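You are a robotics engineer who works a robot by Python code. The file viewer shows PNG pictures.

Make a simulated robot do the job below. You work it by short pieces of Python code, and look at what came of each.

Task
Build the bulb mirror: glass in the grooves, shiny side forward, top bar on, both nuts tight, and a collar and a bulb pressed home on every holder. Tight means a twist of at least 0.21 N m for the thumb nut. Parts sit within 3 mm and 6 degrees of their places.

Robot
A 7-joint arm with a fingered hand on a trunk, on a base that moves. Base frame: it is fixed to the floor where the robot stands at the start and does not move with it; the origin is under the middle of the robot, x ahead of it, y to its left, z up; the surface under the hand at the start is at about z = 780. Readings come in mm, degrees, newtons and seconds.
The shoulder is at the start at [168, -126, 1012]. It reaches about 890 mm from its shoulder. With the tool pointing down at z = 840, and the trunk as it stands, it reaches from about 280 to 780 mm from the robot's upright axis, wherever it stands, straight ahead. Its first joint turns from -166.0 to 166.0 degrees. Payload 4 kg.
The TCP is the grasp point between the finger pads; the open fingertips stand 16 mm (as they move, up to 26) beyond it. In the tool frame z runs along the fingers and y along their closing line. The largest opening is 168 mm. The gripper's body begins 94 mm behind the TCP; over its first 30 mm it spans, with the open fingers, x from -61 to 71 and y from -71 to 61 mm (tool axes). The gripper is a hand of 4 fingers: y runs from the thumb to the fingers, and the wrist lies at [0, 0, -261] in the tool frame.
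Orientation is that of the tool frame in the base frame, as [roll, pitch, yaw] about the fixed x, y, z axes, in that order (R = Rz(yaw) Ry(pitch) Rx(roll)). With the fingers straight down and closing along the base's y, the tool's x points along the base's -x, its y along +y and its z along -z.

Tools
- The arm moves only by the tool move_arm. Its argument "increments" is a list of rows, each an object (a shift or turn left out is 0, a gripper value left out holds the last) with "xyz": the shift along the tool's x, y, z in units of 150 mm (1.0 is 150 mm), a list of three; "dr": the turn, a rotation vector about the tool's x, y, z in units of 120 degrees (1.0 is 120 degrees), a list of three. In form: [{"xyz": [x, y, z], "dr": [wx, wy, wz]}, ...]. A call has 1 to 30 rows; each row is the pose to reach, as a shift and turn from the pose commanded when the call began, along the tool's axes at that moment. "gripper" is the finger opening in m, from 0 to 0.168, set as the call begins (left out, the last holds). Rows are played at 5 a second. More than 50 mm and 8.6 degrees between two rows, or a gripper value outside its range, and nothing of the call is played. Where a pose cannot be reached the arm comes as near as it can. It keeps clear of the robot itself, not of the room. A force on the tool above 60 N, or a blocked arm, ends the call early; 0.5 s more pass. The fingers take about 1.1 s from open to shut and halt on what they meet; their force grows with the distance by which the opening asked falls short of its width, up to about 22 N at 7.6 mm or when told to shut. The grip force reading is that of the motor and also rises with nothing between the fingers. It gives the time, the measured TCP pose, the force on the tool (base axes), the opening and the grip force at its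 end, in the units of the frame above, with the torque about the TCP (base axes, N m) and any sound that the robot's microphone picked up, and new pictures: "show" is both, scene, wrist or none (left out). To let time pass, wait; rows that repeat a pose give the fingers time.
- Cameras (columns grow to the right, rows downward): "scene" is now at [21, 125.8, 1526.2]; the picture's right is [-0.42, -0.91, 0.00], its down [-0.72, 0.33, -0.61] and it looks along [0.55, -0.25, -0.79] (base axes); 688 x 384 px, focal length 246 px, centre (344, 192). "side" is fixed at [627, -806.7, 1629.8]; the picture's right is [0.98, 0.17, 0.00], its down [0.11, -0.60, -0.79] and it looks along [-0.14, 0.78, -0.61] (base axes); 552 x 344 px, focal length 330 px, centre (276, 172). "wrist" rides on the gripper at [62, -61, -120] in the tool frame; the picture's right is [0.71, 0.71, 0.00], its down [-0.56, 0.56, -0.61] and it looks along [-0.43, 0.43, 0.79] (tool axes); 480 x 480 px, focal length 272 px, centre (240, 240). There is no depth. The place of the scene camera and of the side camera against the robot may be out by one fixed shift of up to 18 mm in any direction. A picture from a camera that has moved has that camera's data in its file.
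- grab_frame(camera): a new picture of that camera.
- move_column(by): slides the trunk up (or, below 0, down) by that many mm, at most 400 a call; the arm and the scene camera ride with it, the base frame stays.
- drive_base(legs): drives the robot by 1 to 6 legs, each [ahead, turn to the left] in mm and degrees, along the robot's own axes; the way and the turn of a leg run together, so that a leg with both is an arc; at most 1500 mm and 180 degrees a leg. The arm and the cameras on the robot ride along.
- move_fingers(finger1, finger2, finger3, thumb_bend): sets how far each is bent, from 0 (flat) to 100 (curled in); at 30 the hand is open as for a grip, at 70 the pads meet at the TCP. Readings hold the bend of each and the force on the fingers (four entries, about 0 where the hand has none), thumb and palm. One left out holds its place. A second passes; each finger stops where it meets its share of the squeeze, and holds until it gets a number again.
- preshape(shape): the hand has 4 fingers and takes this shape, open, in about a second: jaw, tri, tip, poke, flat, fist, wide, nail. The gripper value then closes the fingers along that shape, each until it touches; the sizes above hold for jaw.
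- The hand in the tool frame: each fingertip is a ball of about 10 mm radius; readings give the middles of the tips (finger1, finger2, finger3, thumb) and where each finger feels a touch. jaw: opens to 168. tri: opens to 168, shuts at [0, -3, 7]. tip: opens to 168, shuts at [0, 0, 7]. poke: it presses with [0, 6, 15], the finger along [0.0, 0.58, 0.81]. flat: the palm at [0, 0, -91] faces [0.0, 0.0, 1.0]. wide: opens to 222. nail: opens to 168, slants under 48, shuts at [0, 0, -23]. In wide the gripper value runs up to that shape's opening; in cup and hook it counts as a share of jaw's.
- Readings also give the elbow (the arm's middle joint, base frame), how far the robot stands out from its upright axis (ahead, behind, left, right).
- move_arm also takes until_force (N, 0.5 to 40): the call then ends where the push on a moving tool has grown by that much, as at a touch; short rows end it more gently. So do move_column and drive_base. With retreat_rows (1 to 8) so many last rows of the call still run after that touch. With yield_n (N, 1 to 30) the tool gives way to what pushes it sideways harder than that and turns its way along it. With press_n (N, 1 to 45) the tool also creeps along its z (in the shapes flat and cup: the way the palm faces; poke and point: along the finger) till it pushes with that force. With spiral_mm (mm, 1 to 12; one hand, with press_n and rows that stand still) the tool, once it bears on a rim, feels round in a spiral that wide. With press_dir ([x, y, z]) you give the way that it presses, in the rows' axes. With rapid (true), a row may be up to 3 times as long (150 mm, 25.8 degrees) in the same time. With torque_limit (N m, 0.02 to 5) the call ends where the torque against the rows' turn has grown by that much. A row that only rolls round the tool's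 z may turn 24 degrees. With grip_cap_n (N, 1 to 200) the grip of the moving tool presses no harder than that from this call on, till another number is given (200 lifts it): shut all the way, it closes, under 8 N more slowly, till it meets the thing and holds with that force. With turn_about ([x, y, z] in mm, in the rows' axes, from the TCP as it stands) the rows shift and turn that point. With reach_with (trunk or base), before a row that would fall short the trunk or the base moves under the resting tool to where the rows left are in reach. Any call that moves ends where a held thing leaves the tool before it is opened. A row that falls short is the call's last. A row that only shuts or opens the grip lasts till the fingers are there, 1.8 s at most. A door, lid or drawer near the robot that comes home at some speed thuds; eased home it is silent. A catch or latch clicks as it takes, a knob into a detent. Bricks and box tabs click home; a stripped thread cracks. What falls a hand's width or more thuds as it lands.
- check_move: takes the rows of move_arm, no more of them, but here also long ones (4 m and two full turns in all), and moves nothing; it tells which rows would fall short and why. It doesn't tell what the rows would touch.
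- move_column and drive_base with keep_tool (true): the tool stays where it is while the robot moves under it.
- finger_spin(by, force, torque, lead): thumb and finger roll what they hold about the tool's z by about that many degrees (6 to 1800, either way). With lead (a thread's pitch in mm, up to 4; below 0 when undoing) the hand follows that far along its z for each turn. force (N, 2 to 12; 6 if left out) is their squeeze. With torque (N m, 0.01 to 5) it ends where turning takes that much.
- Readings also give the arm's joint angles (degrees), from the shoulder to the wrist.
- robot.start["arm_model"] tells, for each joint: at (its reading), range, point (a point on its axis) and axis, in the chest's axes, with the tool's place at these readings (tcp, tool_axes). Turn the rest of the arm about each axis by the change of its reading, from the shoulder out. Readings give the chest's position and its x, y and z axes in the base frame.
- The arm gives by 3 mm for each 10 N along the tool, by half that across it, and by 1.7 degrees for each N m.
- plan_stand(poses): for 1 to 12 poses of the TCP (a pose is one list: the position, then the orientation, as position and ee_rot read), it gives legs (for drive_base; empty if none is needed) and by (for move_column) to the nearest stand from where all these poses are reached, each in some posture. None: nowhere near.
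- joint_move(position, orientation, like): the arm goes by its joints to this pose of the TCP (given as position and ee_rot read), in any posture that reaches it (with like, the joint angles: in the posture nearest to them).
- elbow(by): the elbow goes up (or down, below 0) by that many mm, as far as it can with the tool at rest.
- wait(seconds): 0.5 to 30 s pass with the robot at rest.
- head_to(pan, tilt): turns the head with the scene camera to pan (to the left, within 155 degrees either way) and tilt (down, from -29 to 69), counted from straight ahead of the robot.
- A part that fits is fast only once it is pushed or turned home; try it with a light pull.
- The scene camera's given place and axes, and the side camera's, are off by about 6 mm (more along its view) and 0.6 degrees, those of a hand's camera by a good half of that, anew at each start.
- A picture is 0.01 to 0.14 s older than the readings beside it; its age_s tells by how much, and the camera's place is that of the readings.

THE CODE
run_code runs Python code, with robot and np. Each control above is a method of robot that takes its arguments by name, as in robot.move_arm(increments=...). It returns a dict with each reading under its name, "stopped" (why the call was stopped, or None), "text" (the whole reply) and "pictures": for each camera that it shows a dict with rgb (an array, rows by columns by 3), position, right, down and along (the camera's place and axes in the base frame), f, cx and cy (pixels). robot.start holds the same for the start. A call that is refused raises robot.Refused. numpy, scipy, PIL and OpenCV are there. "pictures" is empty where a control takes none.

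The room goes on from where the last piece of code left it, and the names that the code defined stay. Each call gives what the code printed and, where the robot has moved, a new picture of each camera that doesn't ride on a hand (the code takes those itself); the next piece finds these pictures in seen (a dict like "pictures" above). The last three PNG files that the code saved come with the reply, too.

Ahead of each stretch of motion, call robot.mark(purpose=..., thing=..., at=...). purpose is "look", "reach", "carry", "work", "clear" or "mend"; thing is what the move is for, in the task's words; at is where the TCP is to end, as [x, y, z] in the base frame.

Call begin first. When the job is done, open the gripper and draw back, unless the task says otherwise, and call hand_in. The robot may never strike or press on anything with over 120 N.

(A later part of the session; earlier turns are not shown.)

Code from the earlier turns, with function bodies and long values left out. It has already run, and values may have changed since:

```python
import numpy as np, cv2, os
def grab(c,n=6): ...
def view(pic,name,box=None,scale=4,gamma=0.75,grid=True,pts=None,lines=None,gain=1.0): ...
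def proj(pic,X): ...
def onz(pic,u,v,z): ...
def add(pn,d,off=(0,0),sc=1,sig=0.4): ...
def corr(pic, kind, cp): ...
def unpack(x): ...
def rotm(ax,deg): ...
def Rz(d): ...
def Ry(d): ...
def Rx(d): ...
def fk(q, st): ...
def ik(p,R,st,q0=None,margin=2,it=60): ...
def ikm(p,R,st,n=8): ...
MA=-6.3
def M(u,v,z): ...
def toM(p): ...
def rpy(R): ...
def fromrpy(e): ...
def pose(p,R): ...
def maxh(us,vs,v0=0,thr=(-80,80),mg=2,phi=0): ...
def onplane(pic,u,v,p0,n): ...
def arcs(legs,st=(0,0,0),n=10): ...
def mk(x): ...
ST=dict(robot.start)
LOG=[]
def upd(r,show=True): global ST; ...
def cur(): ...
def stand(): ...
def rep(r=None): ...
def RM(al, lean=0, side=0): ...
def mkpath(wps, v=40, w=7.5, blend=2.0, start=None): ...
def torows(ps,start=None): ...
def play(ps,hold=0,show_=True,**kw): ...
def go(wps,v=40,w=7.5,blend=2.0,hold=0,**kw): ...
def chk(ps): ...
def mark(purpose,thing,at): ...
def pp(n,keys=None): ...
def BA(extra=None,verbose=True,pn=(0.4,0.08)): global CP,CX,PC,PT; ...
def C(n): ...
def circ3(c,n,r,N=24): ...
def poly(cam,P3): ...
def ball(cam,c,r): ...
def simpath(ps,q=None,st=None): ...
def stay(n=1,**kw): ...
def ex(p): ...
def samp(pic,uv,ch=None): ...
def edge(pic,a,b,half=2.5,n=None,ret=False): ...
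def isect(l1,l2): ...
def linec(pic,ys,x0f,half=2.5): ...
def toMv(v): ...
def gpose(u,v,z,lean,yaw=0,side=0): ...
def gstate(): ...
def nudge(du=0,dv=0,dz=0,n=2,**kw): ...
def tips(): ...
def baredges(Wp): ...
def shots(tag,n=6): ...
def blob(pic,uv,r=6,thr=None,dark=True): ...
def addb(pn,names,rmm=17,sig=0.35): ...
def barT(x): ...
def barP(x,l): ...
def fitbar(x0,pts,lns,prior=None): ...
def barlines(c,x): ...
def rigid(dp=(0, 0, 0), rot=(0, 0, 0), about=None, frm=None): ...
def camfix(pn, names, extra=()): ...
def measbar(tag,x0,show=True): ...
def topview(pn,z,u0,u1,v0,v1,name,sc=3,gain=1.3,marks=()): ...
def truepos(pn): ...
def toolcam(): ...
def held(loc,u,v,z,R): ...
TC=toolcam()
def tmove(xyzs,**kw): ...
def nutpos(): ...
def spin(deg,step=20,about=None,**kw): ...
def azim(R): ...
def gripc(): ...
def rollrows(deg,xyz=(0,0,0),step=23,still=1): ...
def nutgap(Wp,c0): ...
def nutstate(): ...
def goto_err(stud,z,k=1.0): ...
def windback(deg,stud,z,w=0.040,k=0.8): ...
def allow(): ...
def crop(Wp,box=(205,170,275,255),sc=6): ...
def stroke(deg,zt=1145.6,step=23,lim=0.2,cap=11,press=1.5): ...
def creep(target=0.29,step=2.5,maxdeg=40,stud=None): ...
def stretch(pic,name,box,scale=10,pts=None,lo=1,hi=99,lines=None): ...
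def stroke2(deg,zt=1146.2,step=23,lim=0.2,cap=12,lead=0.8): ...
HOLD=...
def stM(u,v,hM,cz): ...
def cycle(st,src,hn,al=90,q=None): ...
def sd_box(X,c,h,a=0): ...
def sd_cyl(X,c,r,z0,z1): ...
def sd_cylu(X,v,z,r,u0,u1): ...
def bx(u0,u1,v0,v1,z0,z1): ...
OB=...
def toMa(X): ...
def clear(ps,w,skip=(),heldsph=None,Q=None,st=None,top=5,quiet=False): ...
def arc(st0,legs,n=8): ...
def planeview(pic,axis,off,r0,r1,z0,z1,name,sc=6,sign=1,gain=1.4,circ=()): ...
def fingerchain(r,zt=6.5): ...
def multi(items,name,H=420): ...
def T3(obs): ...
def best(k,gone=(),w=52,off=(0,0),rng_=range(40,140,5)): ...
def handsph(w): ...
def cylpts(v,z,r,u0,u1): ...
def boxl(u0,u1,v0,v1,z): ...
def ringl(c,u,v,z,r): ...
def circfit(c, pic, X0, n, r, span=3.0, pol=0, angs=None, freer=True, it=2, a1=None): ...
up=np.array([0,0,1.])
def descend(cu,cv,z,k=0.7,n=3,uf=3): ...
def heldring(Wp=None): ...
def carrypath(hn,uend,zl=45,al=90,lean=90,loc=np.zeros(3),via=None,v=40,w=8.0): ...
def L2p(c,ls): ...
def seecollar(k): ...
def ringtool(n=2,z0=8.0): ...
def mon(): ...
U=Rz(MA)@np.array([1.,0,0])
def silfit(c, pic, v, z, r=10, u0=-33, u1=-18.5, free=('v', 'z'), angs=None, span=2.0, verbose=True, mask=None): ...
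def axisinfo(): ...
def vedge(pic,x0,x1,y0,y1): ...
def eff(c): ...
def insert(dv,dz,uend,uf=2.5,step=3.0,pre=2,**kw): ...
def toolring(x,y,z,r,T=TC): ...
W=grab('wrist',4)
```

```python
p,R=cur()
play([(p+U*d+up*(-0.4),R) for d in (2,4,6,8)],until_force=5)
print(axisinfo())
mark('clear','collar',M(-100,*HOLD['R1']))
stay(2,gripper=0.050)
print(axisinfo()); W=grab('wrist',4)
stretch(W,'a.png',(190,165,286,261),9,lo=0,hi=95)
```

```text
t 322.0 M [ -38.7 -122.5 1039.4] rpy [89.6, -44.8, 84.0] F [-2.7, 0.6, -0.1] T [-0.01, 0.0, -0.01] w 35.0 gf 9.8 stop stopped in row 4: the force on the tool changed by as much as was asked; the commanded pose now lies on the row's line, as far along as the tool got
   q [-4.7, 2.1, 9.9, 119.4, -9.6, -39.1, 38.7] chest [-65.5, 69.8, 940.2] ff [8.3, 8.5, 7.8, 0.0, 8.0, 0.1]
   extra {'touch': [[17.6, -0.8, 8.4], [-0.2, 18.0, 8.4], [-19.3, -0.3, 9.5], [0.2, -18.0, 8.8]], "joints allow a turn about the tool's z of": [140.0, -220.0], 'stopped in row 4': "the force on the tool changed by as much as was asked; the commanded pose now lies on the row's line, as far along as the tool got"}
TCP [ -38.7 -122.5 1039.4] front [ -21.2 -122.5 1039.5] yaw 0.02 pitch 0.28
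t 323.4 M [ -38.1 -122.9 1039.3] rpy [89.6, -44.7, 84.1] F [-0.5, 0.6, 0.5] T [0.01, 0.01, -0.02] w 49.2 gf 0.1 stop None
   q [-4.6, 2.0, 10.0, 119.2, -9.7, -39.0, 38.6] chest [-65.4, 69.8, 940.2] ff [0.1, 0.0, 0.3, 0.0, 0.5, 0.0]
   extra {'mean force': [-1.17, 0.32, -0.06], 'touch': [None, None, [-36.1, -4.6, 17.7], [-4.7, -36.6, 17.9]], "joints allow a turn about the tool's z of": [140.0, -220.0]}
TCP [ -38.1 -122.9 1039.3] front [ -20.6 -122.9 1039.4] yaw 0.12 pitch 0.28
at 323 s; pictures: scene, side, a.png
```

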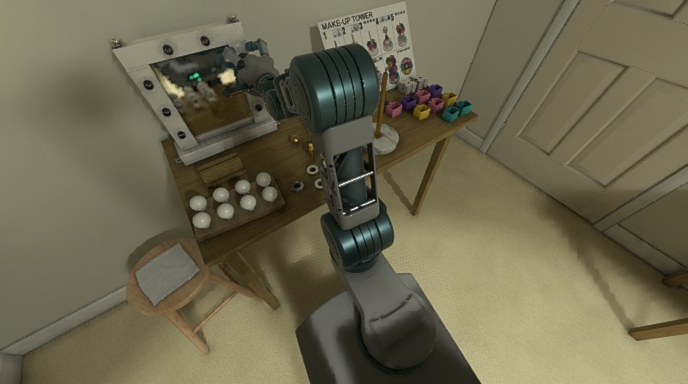

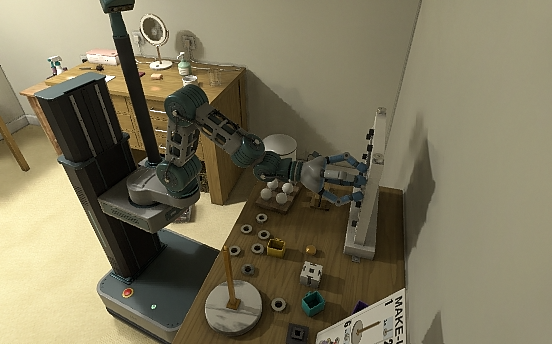

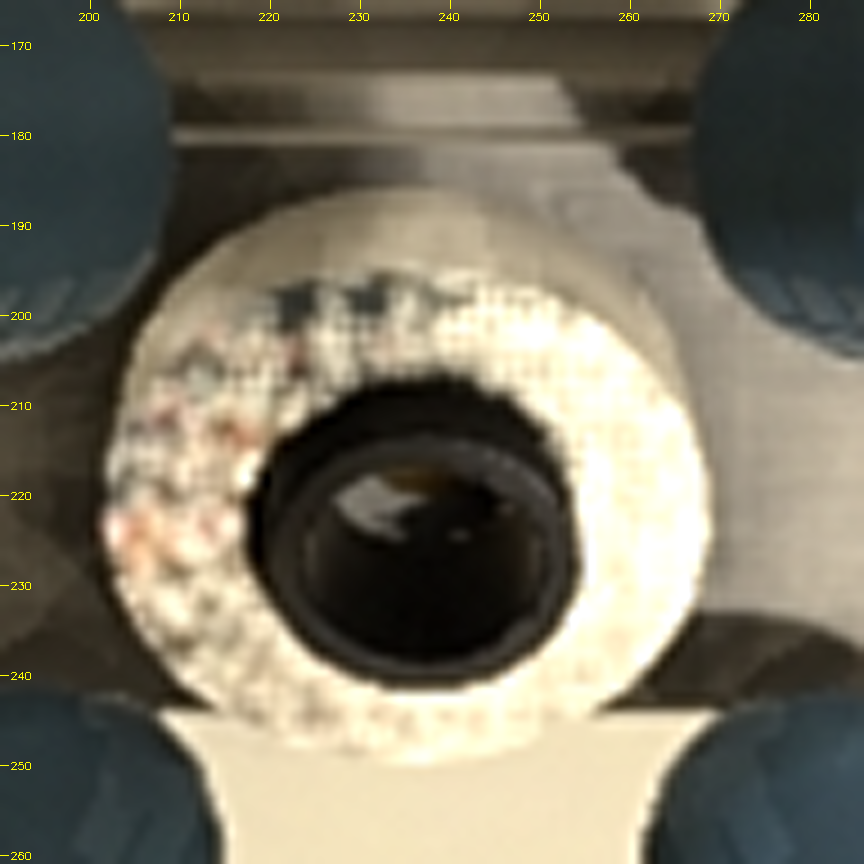

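```python
def addcollar(k): v,z=HOLD[k]; OB['col'+k]=(lambda v,z:(lambda X:sd_cylu(X,v,z-1,19,-31,-19)))(v,z)
def addbulb(k): v,z=HOLD[k]; OB['bulb'+k]=(lambda c_:(lambda X:np.linalg.norm(X-c_,axis=-1)-20.5))(np.array([-58,v,z]))
addcollar('R1')
def fetchpath(tu,tv,zh,al,back=32,zup=45,via=None,v=42,w=8.0):
    p,R=cur(); Re=RM(al)
    wps=[(p-R[:,2]*back,R,18)]+(via or [])+[(M(tu,tv,zh+zup),Re,v,w),(M(tu,tv,zh),Re,20)]
    return mkpath(wps,v=v,w=w,blend=2.0)
s=toM(PT['b4'])
ps=fetchpath(s[0],s[1],864,83.4,zup=35); Q=simpath(ps); clear(ps[2:],52,Q=Q[2:],top=7)
with np.printoptions(precision=0,suppress=True,linewidth=150):
    for (p,R),q in zip(ps,Q): print(toM(p),q)
r=chk(ps)
```

```text
clear [(18.2, 'b4', 'tip', 14), (22.9, 'b3', 'tip', 14), (23.1, 'hR1', 'tip', 0), (23.5, 'b8', 'tip', 14), (25.2, 'colR1', 'tip', 0), (28.1, 'b7', 'tip', 14), (37.1, 'postR', 'tip', 0)]
[ -43. -123. 1039.] [ -5.   2.   9. 121. -10. -40.  38.   0.]
[ -56. -123. 1039.] [ -4.   2.   7. 124. -10. -40.  38.   0.]
[ -73. -114. 1035.] [ -6.   3.   2. 127.  -8. -37.  40.   0.]
[ -90.  -93. 1024.] [-10.   4.  -3. 129.  -4. -27.  43.   0.]
[-107.  -68. 1012.] [-15.   5.  -7. 128.   1. -14.  46.   0.]
[-124.  -43. 1000.] [-19.   5. -10. 126.   5.  -1.  49.   0.]
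[-141.  -17.  988.] [-23.   5. -10. 122.   9.  11.  50.   0.]
[-158.    8.  975.] [-27.   4.  -9. 118.  12.  22.  52.   0.]
[-175.   33.  963.] [-30.   4.  -6. 113.  14.  33.  53.   0.]
[-192.   58.  951.] [-32.   3.  -2. 107.  16.  43.  54.   0.]
[-209.   83.  939.] [-34.   2.   2. 101.  17.  53.  56.   0.]
[-226.  108.  926.] [-35.   1.   7.  94.  16.  62.  58.   0.]
[-243.  133.  914.] [-36.   1.  13.  88.  13.  70.  63.   0.]
[-257.  154.  900.] [-36.   1.  18.  83.   6.  76.  70.   0.]
[-263.  164.  883.] [-36.   2.  20.  83.   0.  77.  76.   0.]
[-264.  164.  869.] [-36.   2.  21.  85.  -0.  74.  76.   0.]
[-264.  164.  864.] [-36.   2.  21.  86.  -0.  73.  76.   0.]
every row is in reach
fingertips at the last pose, as now bent (base frame): [[568.0, 255.0, 859.0], [557.0, 207.0, 860.0], [509.0, 218.0, 859.0], [520.0, 265.0, 859.0]]
at 323 s; pictures: scene, side
```

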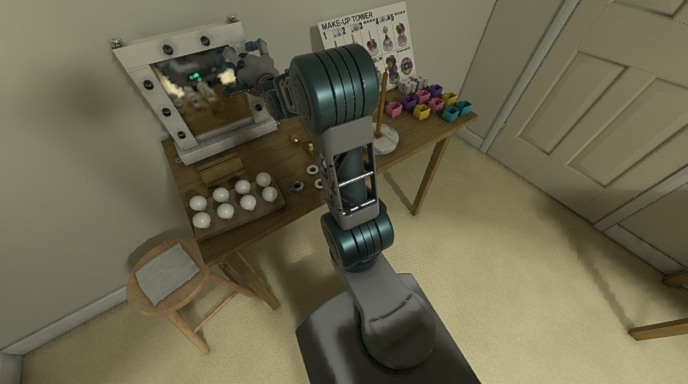

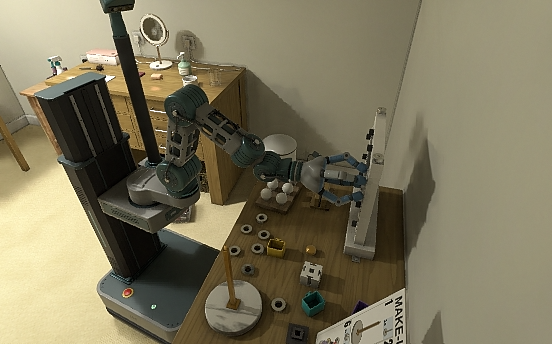

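```python
s=toM(PT['b2'])
ps=fetchpath(s[0],s[1],864,83.4,zup=35); Q=simpath(ps); clear(ps[2:],52,Q=Q[2:],top=7); chk(ps)
mark('reach','bulb',M(s[0],s[1],831))
play(ps,hold=1,gripper=0.054,grip_cap_n=200)
W,S,D=shots('33',4)
c=C('W33')
def sphl(c,X,r):
    d=X-c['position']; L=np.linalg.norm(d); d/=L; e1=np.cross(d,[0,0,1.]); e1=np.cross(d,[1.,0,0]) if np.linalg.norm(e1)<0.1 else e1; e1/=np.linalg.norm(e1); e2=np.cross(d,e1)
    rr=r*np.sqrt(1-(r/L)**2); Xc=X-d*r*r/L
    ring=[proj(c,Xc+rr*(np.cos(a)*e1+np.sin(a)*e2)) for a in np.linspace(0,2*np.pi,49)]; return list(zip(ring[:-1],ring[1:]))
view(W,'w.png',scale=2,gain=1.2,lines=sum([sphl(c,PT['b%d'%i],20) for i in (1,2,3,5,6,7)],[]))
view(S,'s.png',box=(100,10,280,170),scale=6,gain=1.2)
```

```text
clear [(18.1, 'b2', 'tip', 14), (23.1, 'b6', 'tip', 14), (23.5, 'b1', 'tip', 14), (23.6, 'b3', 'tip', 14), (24.9, 'hR1', 'tip', 0), (26.2, 'colR1', 'tip', 0), (28.0, 'b5', 'tip', 14)]
every row is in reach
fingertips at the last pose, as now bent (base frame): [[541.0, 138.0, 859.0], [530.0, 90.0, 860.0], [482.0, 101.0, 859.0], [493.0, 148.0, 859.0]]
t 327.0 M [-280.    41.4  867. ] rpy [-179.8, 0.0, 32.3] F [0.5, 0.4, -0.9] T [0.0, -0.01, -0.01] w 53.4 gf 0.0 stop None
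   q [-25.1, 2.7, 8.9, 101.4, -0.5, 69.7, 64.3] chest [-65.2, 69.8, 940.2] ff [0.1, 0.0, 0.0, 0.0, 0.1, 0.0]
   extra {"joints allow a turn about the tool's z of": [120.0, -250.0]}
at 327 s; pictures: scene, side, w.png, s.png
```

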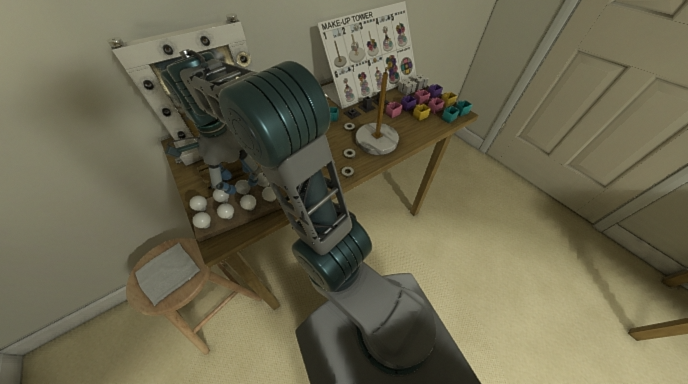

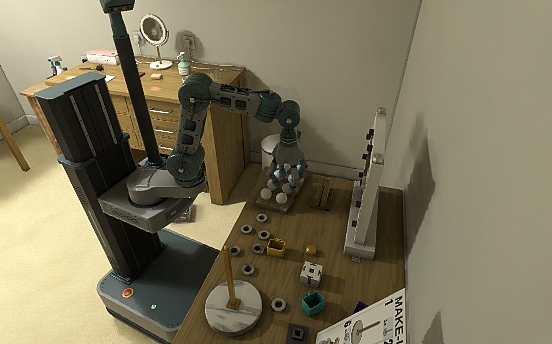

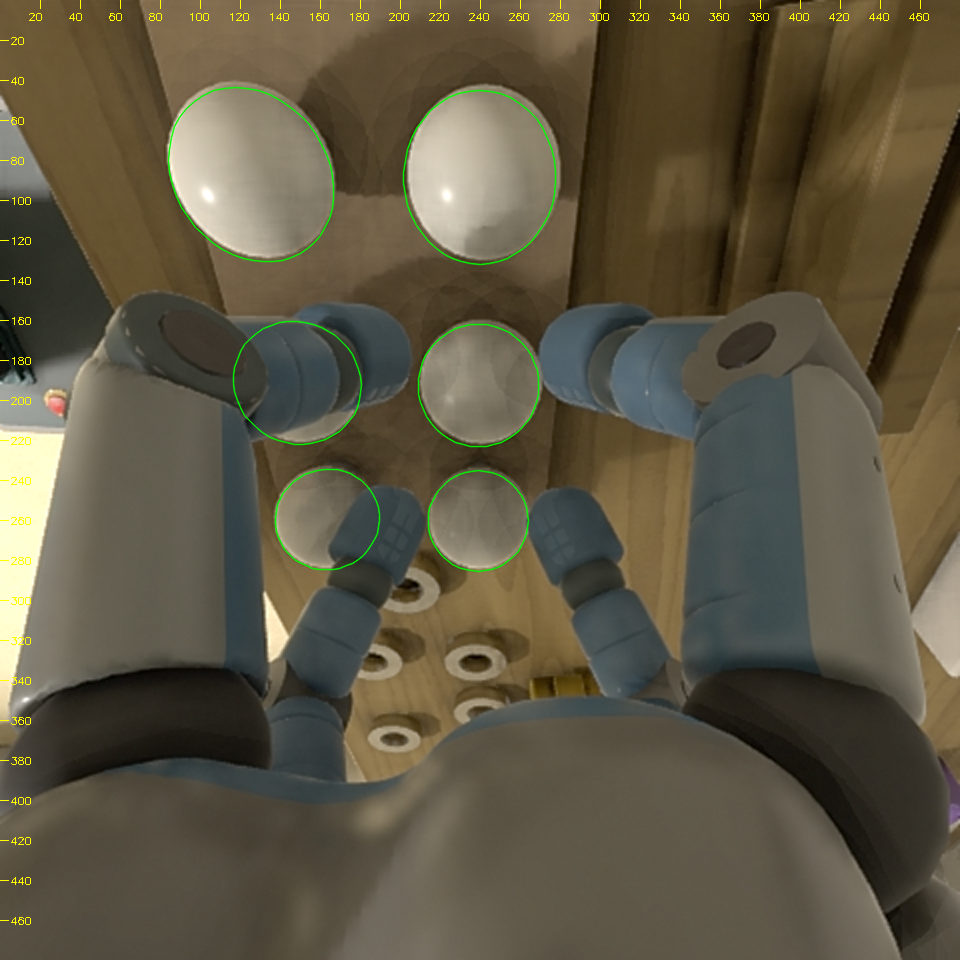

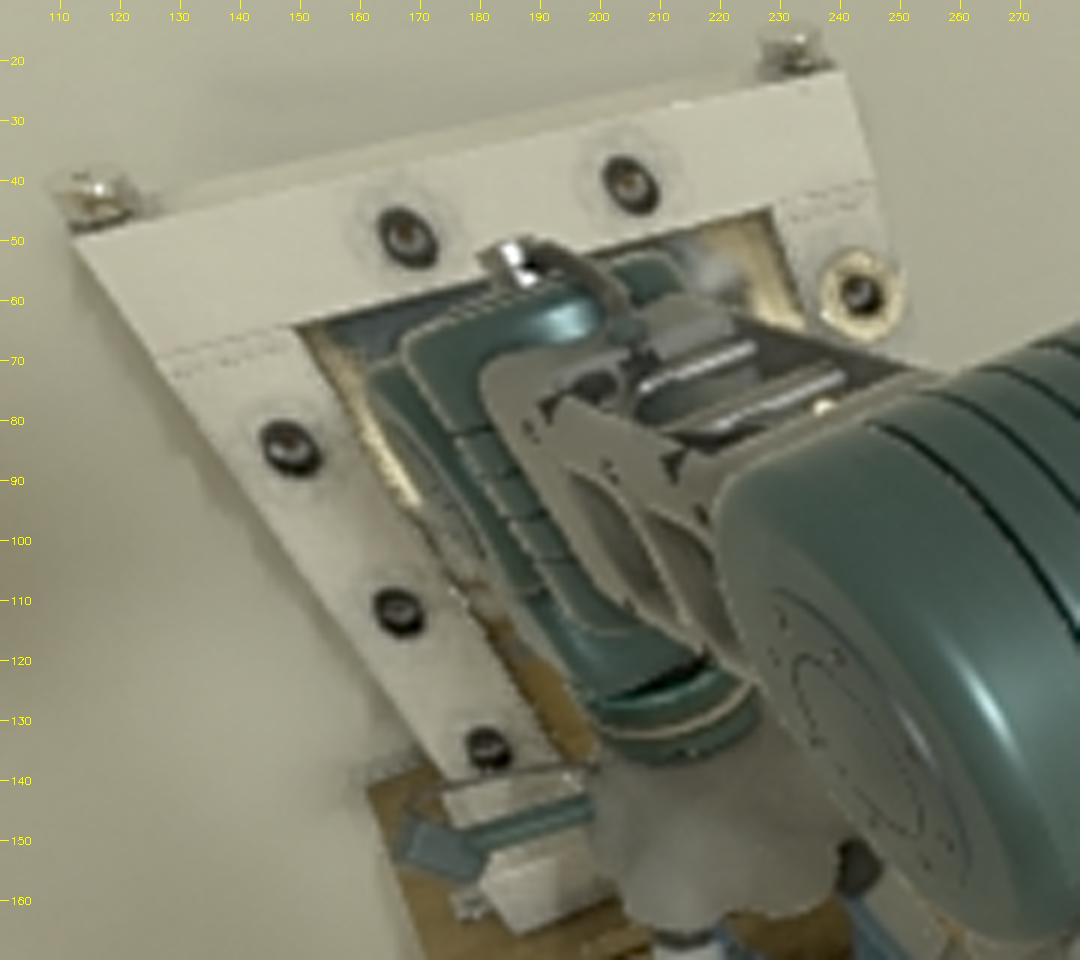

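```python
def sphfit(c,pic,X0,r=20,span=2.5,pol=0,angs=None,it=3):
    X=np.array(X0,float)
    for k in range(it):
        d=X-c['position']; L=np.linalg.norm(d); d/=L; rr=r*np.sqrt(1-(r/L)**2)
        Y,r_,e=circfit(c,pic,X-d*r*r/L,-d,rr,span=span,pol=pol,angs=angs,it=1,a1=-c['down'])
        d2=Y-c['position']; l=np.linalg.norm(d2); half=np.arctan(r_/l); X=c['position']+d2/l*r/np.sin(half); span=max(1.2,span*0.6)
    return X,e
B={}
for k in ('b1','b2','b3','b7'):
    B[k],e=sphfit(c,W,PT[k],pol=-1); print(k,toM(B[k]),round(e,2),toM(PT[k]))
print(np.linalg.norm(B['b1']-B['b2']),np.linalg.norm(B['b3']-B['b2']),np.linalg.norm(B['b3']-B['b7']))
print('eff',toM(eff(c)[0]),'read',toM(cur()[0]))
```

```text
b1 [-284.   -12.3  826.1] 0.1 [-284.9  -14.7  824.7]
b2 [-277.    46.6  825.7] 0.01 [-278.2   45.   824.8]
b3 [-270.   105.8  825.1] 0.01 [-271.3  104.9  824.8]
b7 [-329.4  112.9  825.2] 0.02 [-330.2  111.8  824.7]
59.354885415098536 59.67221126793943 59.875788980643414
eff [-278.9   44.8  865.6] read [-280.    41.4  867. ]
at 327 s; pictures: none, as the robot has not moved
```

```python
def relmove(d,n=4,hold=1,first=2,**kw):
    p,R=cur(); d=np.array(d,float); ax=R[:,2]*(d@R[:,2]); lat=d-ax
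    e=lambda f:f*f*(3-2*f)*0.5+0.5*f
    return play([(p+lat*min(1,(i+1)/first)+ax*e((i+1)/n),R) for i in range(n)],hold=hold,**kw)
def bulbtool(z0=6.5,n=3,angs=None,W=None):
    W=W or grab('wrist',n); T=heldring(W)
    X,e=sphfit(T,T,np.array([0,0,z0]),r=20.1,pol=-1,span=4,angs=angs); return W,X,e
relmove(Rz(MA)@np.array([1.9,1.3,-34.4]),n=4)
W,X,e=bulbtool(); print(X,e)
view(W,'w.png',box=(170,150,310,290),scale=6,gain=1.2,lines=sphl(TC,X,20.1))
```

```text
t 328.2 M [-276.9   46.1  831.7] rpy [-179.8, -0.1, 32.4] F [0.2, 0.8, 0.2] T [0.0, 0.03, -0.02] w 53.4 gf 0.1 stop None
   q [-25.3, 2.7, 11.5, 105.3, -0.4, 63.2, 64.4] chest [-65.4, 69.8, 940.2] ff [0.0, 0.0, 0.1, 0.0, 0.0, 0.0]
   extra {"joints allow a turn about the tool's z of": [120.0, -250.0]}
[-0.3  0.8  6. ] 0.04835981423849396
at 328 s; pictures: scene, side, w.png
```

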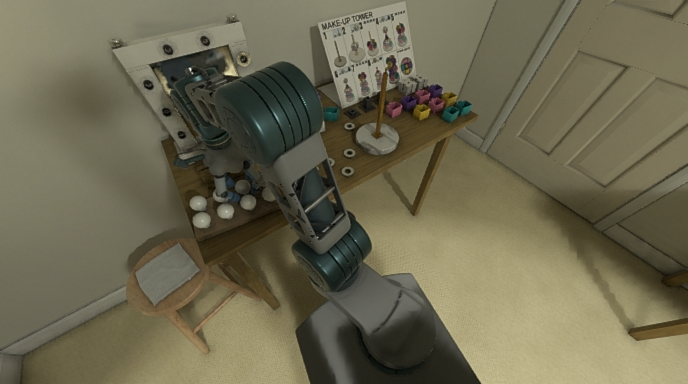

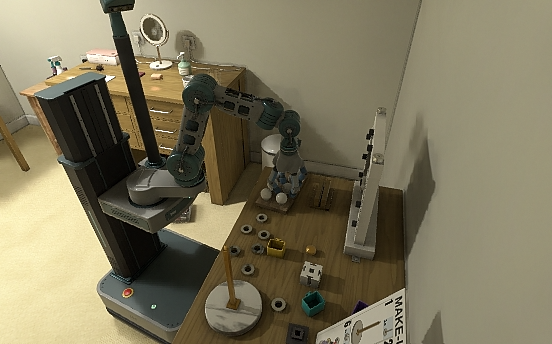

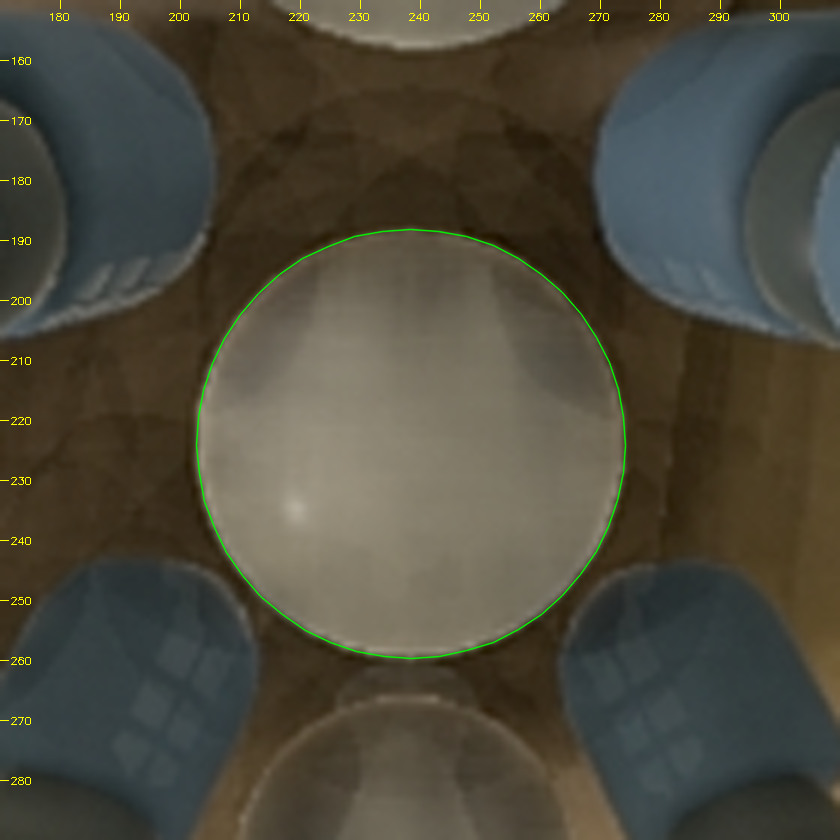

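```python
stay(4,gripper=0.0,grip_cap_n=8)
print(ST['fingertips'])
W,X,e=bulbtool(angs=list(range(-20,21,4))+list(range(70,111,4))+list(range(160,201,4))+list(range(250,291,4))); print(X,e)
view(W,'w.png',box=(170,150,310,290),scale=6,gain=1.2,lines=sphl(TC,X,20.1))
```

```text
t 330.0 M [-276.9   45.9  831.8] rpy [-179.8, -0.1, 32.3] F [-0.7, -0.7, -0.1] T [0.03, -0.05, 0.01] w 34.1 gf 7.7 stop None
   q [-25.3, 2.7, 11.4, 105.3, -0.4, 63.2, 64.4] chest [-65.4, 69.8, 940.2] ff [6.5, 6.8, 6.8, 0.1, 8.0, 0.1]
   extra {'mean force': [-0.19, 0.14, 0.18], 'touch': [[19.5, 0.8, 7.1], [-0.3, 22.4, 6.7], [-20.0, 1.0, 6.2], [-0.1, -18.7, 6.4]], "joints allow a turn about the tool's z of": [120.0, -250.0]}
[[27.2, 0.1, 6.6], [-0.1, 29.4, 6.3], [-26.9, -0.5, 7.0], [0.0, -24.2, 6.6]]
[-0.1  2.4  5.5] 0.06297628232075722
at 330 s; pictures: scene, side, w.png
```

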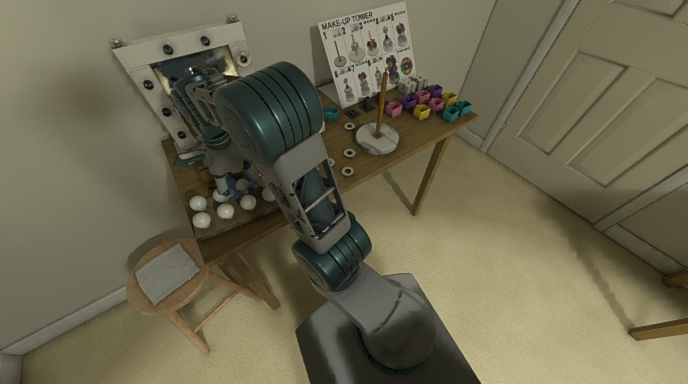

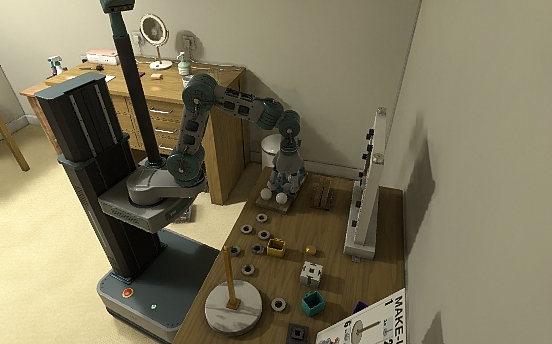

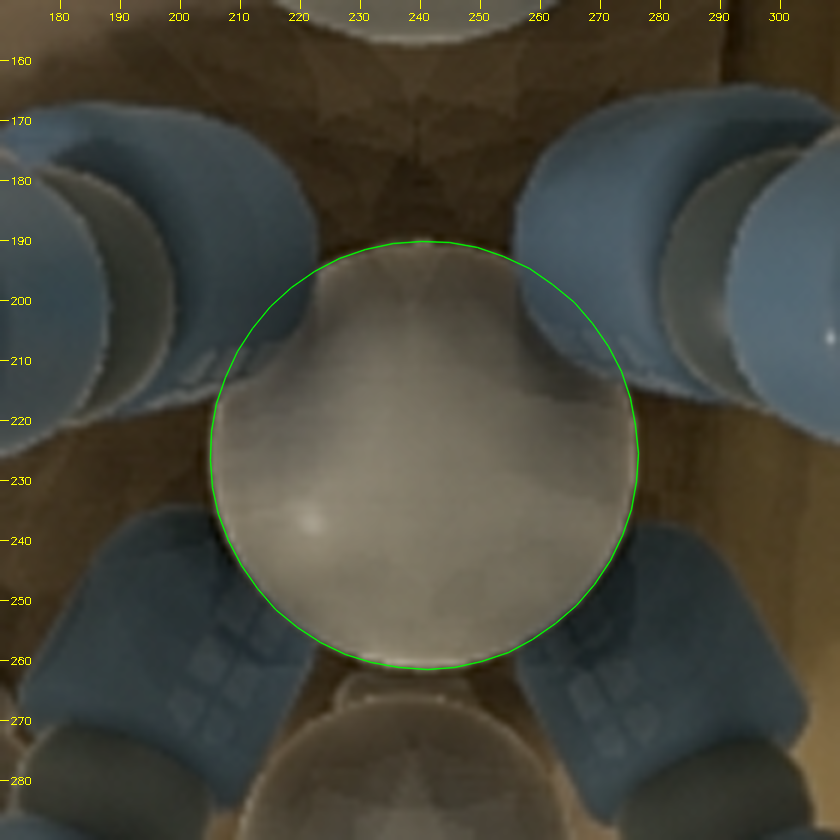

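```python
BULB=[[0,0,6.5,20],[0,0,26,10],[0,0,38,8]]
def carryb(hn,uend,zl=62,al=90,lean=90,via=None,v=38,w=8.0):
    p,R=cur(); hv,hz=HOLD[hn]; Re=RM(al,lean); pe=M(uend,hv,hz)
    wps=[(p+[0,0,18],R,9),(p+[0,0,zl],R,25)]+(via or [])+[(pe-Re[:,2]*15,Re,v,w),(pe,Re,15)]
    return mkpath(wps,v=v,w=w,blend=2.0)
del OB['b2']
ps=carryb('R1',-122); Q=simpath(ps); clear(ps[3:],36,Q=Q[3:],heldsph=BULB,top=6); print(Q[:,3].max()); chk(ps)
mark('carry','bulb',M(-62,*HOLD['R1']))
play(ps,hold=1)
W,S,D=shots('34',6); c=C('W34')
ANG=list(range(70,111,4))+list(range(160,201,4))+list(range(250,291,4))
_,X,e=bulbtool(angs=ANG,W=W); print(X,e)
view(W,'w.png',box=(170,130,310,270),scale=6,gain=1.1)
view(W,'w2.png',scale=2,gain=1.1)
view(D,'d.png',box=(290,140,390,220),scale=9,gain=1.1)
```

```text
clear [(26.0, 'tray', 'held', 0), (27.9, 'b3', 'tip', 0), (29.1, 'b1', 'tip', 0), (29.2, 'b6', 'tip', 0), (38.4, 'b7', 'tip', 0), (39.3, 'b5', 'tip', 0)]
141.9384753178604
every row is in reach
fingertips at the last pose, as now bent (base frame): [[657.0, -46.0, 1060.0], [652.0, -85.0, 1062.0], [654.0, -84.0, 1022.0], [658.0, -47.0, 1023.0]]
t 334.2 M [-122.9 -122.8 1040. ] rpy [90.3, -44.9, 83.2] F [0.4, -0.7, -0.3] T [0.04, -0.02, -0.05] w 34.6 gf 7.5 stop None
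   q [-1.7, -0.5, -7.2, 138.9, -9.9, -41.0, 38.4] chest [-65.3, 69.8, 940.2] ff [6.5, 7.5, 6.8, 0.1, 7.2, 0.0]
   extra {'touch': [[19.6, 1.3, 6.6], [-0.1, 22.2, 7.6], [-19.2, 1.2, 6.3], [0.1, -17.9, 6.9]], "joints allow a turn about the tool's z of": [150.0, -230.0]}
[ 2.1 -0.1  2.1] 0.1069295478838721
at 334 s; pictures: scene, side, w.png, w2.png, d.png
```

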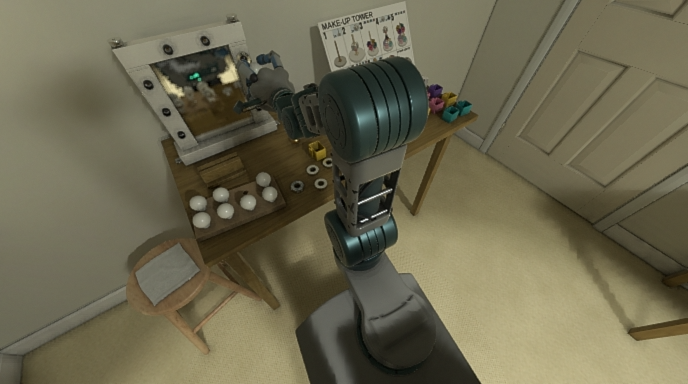

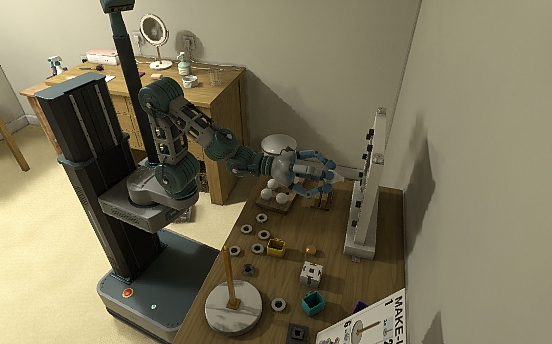

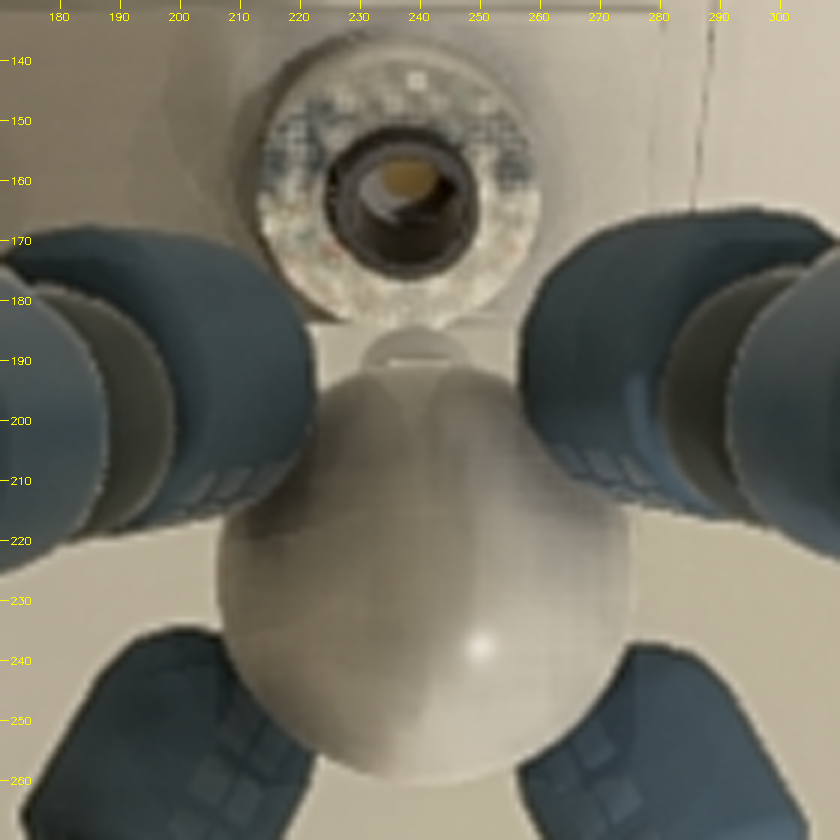

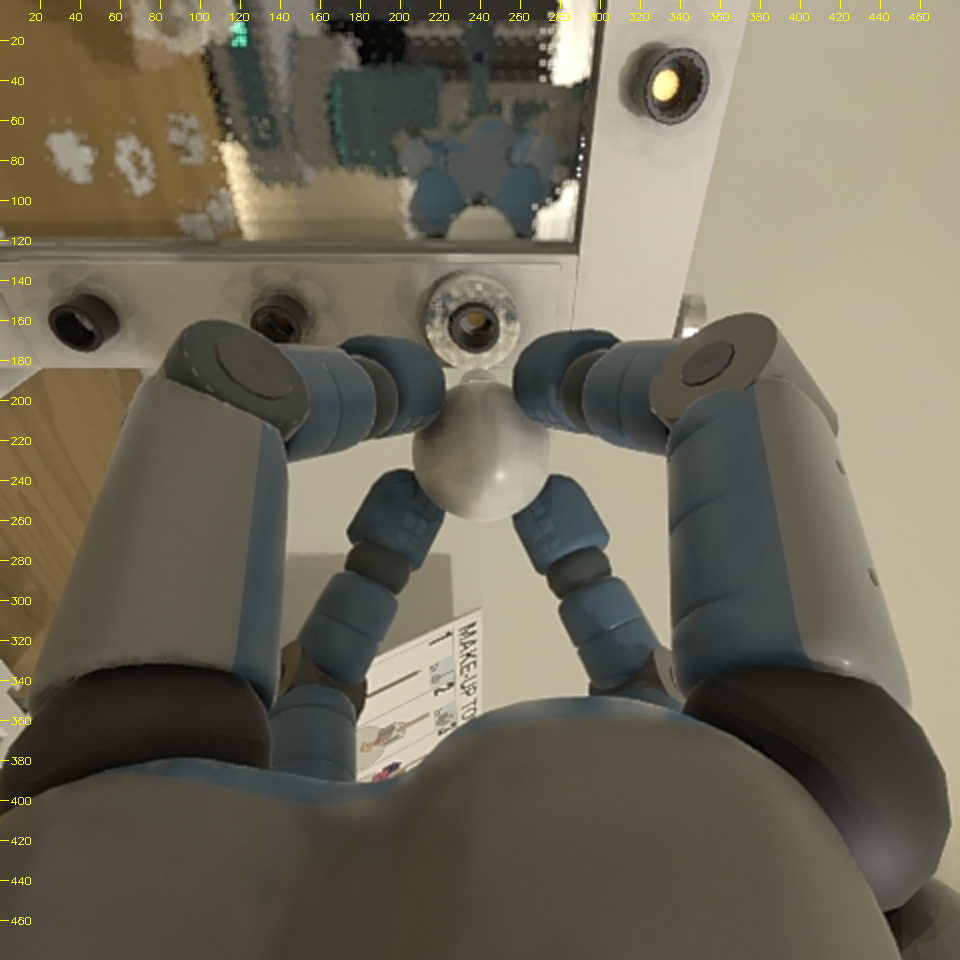

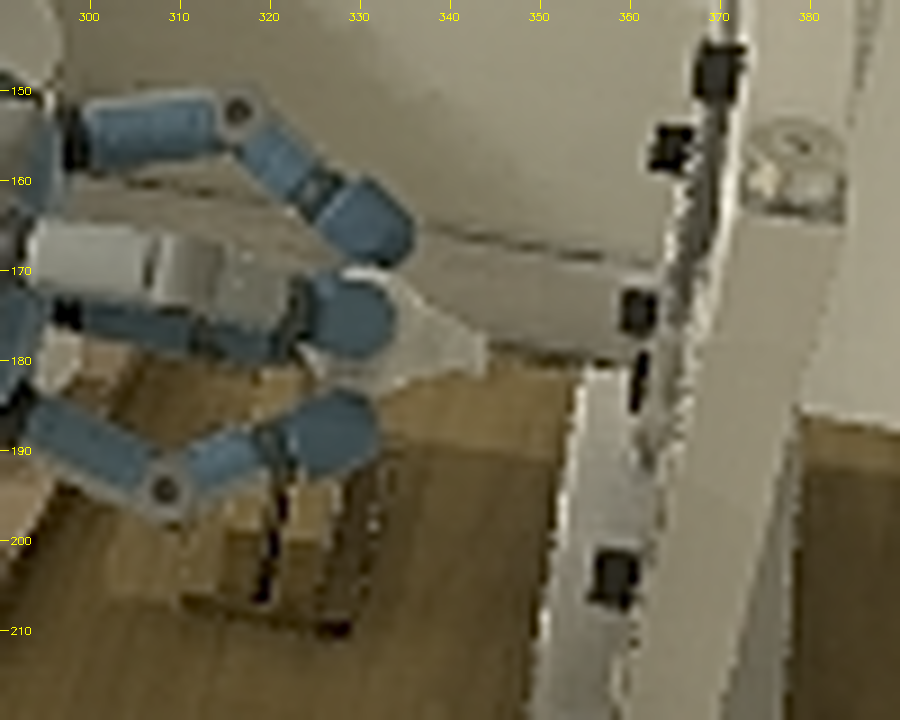

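```python
eC=np.array([1,-1,0])/np.sqrt(2); eR=np.array([1,1,0])/np.sqrt(2)
for z in (42,44,46,48,50):
    X=onz(TC,239,184.3,z); print(z,'toward cam',round(X@eC,2),'right',round(X@eR,2))
X,r_,e=circfit(c,W,M(-34,-123,1041),-U,10,pol=1,span=2,angs=range(90,271,5),freer=False); print('holder',toM(X),e)
Xc,r_,e=circfit(c,W,M(-30,-123,1040),-U,19,pol=0,span=1.5,angs=range(60,301,5),freer=True); print('collar',toM(Xc),r_,e)
pe,Re=eff(c); print('eff',toM(pe),'holder in tool',Re.T@(X-pe),(Re.T@(X-pe))@eC,(Re.T@(X-pe))@eR)
print('R3'); silfit(c,W,-123.5,881.4,free=('v','z'),u0=-34,u1=-20,span=3)
print('BR'); silfit(c,W,-43,1105,u0=-34,u1=-20,free=('v','z'),span=3)
stretch(W,'a.png',(222,172,258,200),24,lo=0,hi=100)
cD=C('D34'); p,R=cur()
view(D,'d.png',box=(315,160,355,195),scale=22,gain=1.1,pts=[proj(cD,p+R@np.array([0,0,z])) for z in (6,26,36,46)])
```

```text
42 toward cam 6.08 right 0.79
44 toward cam 5.08 right 0.79
46 toward cam 4.09 right 0.8
48 toward cam 3.1 right 0.8
50 toward cam 2.1 right 0.81
holder [ -34.  -121.4 1039.9] 0.12393790273417936
collar [ -30.  -121.8 1039. ] 18.940818091056734 0.1078083668895143
eff [-120.3 -121.7 1040.5] holder in tool [ 0.4 -0.6 86.3] 0.6755851460476273 -0.17463199118911274
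R3
{'v': -121.5, 'z': 881.03, 'r': 10.0, 'u0': -34.0, 'u1': -20.0} n 90 res 0.41
BR
{'v': -43.12, 'z': 1105.54, 'r': 10.0, 'u0': -34.0, 'u1': -20.0} n 66 res 0.65
at 334 s; pictures: a.png, d.png
```

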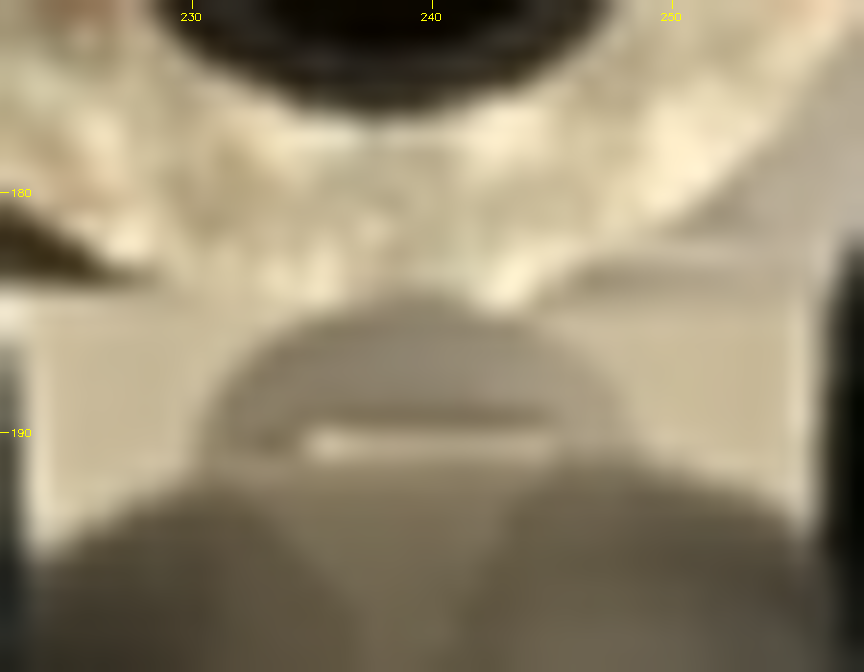

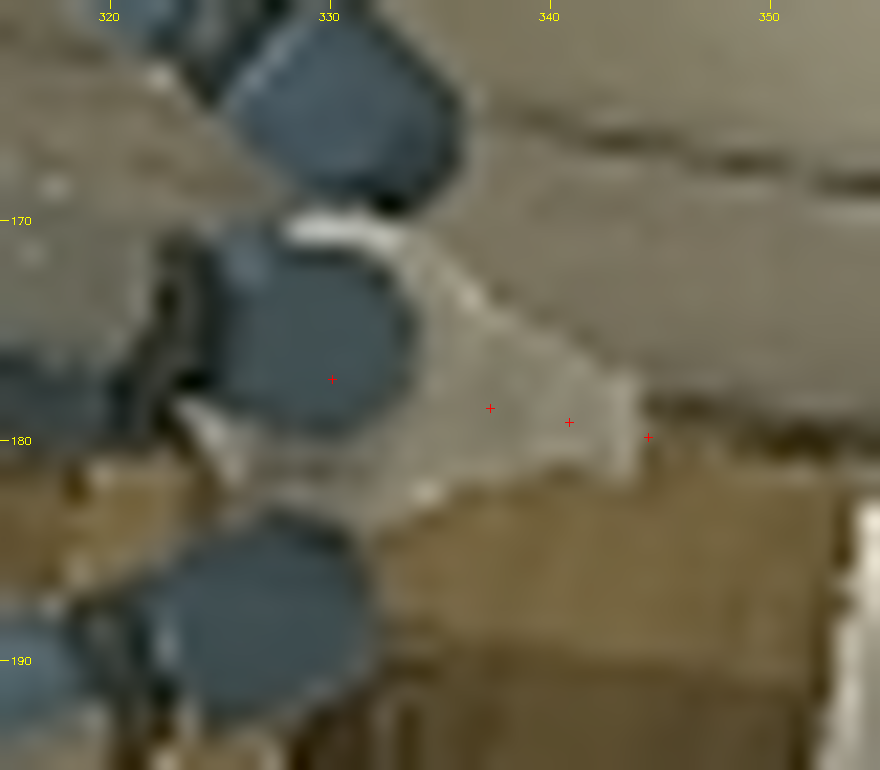

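```python
p,R=cur()
def toolvec(tc,rt,z): return cur()[1]@(eC*tc+eR*rt+np.array([0,0,z]))
relmove(toolvec(1.7,-1.0,37),n=4)
W=grab('wrist',6); c=corr(W,'wrist',CP); pe,Re=eff(c); print('eff',toM(pe),axisinfo())
stretch(W,'a.png',(205,150,275,205),12,lo=0,hi=100)
```

```text
t 335.7 M [ -88.1 -122.1 1039.2] rpy [90.4, -45.0, 83.2] F [0.4, -0.2, 1.0] T [0.02, -0.01, -0.01] w 35.5 gf 8.2 stop None
   q [-3.1, 0.1, 0.2, 131.0, -8.8, -40.6, 39.2] chest [-65.3, 69.8, 940.2] ff [6.7, 8.0, 7.1, 0.0, 7.7, 0.1]
   extra {'touch': [[20.2, 0.3, 7.0], [-0.3, 21.7, 6.8], [-18.8, 0.7, 5.9], [0.4, -18.4, 7.4]], "joints allow a turn about the tool's z of": [150.0, -230.0]}
eff [ -86.4 -121.7 1040.4] TCP [ -88.1 -122.1 1039.2] front [ -70.6 -122.2 1039.1] yaw -0.22 pitch -0.28
at 336 s; pictures: scene, side, a.png
```

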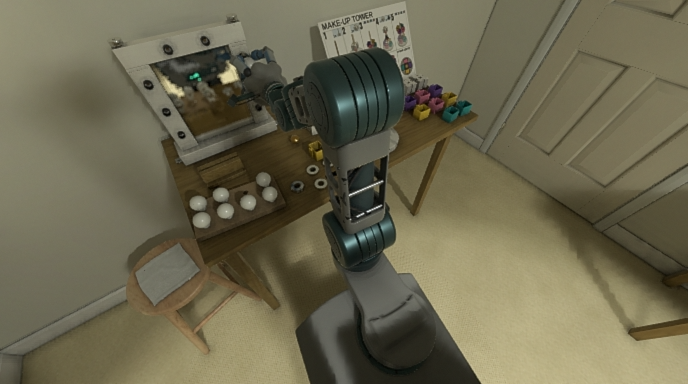

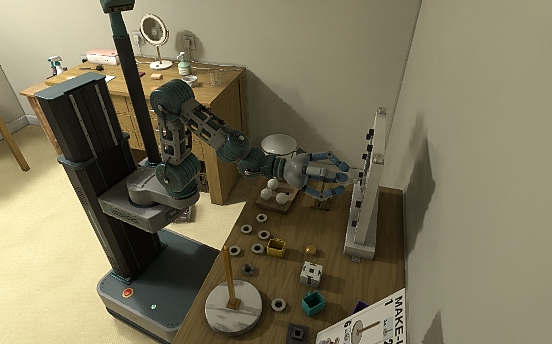

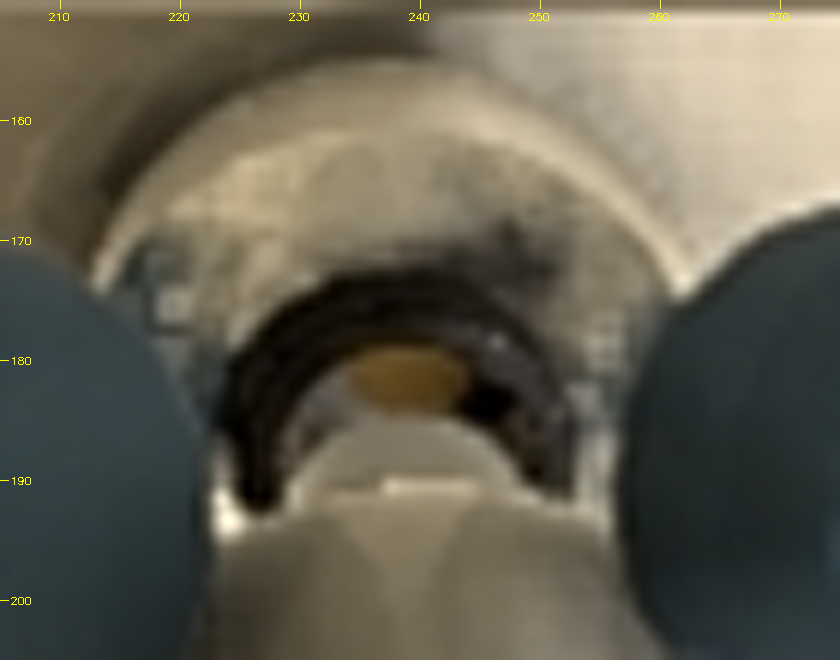

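```python
mark('work','bulb',M(-62,*HOLD['R1']))
X=onz(TC,239,178.7,53.2); print(X@eC,X@eR)
insert(-0.8,0,-58,uf=3.5,step=3.5)
W=grab('wrist',4); c=corr(W,'wrist',CP); pe,Re=eff(c); print('eff',toM(pe),axisinfo())
stretch(W,'a.png',(195,150,285,270),8,lo=0,hi=100)
```

```text
4.754283128597652 0.8198987372783456
t 337.8 M [ -68.5 -121.5 1039.8] rpy [90.5, -45.0, 83.0] F [-1.7, -0.5, -3.3] T [-0.02, -0.03, -0.03] w 35.1 gf 8.1 stop stopped in row 8: the force on the tool changed by as much as was asked; the commanded pose now lies on the row's line, as far along as the tool got
   q [-3.6, 0.3, 4.0, 126.5, -8.3, -40.0, 39.6] chest [-65.3, 69.7, 940.1] ff [6.9, 7.6, 8.0, 0.0, 7.3, 0.0]
   extra {'touch': [[20.2, -0.1, 6.2], [-0.1, 22.0, 5.8], [-20.3, 1.6, 6.5], [-0.2, -17.4, 7.4]], "joints allow a turn about the tool's z of": [140.0, -230.0], 'heard': 'snap', 'stopped in row 8': "the force on the tool changed by as much as was asked; the commanded pose now lies on the row's line, as far along as the tool got"}
eff [ -66.  -121.1 1038.4] TCP [ -68.5 -121.5 1039.8] front [ -51.  -121.7 1039.7] yaw -0.35 pitch -0.35
at 338 s; pictures: scene, side, a.png
```

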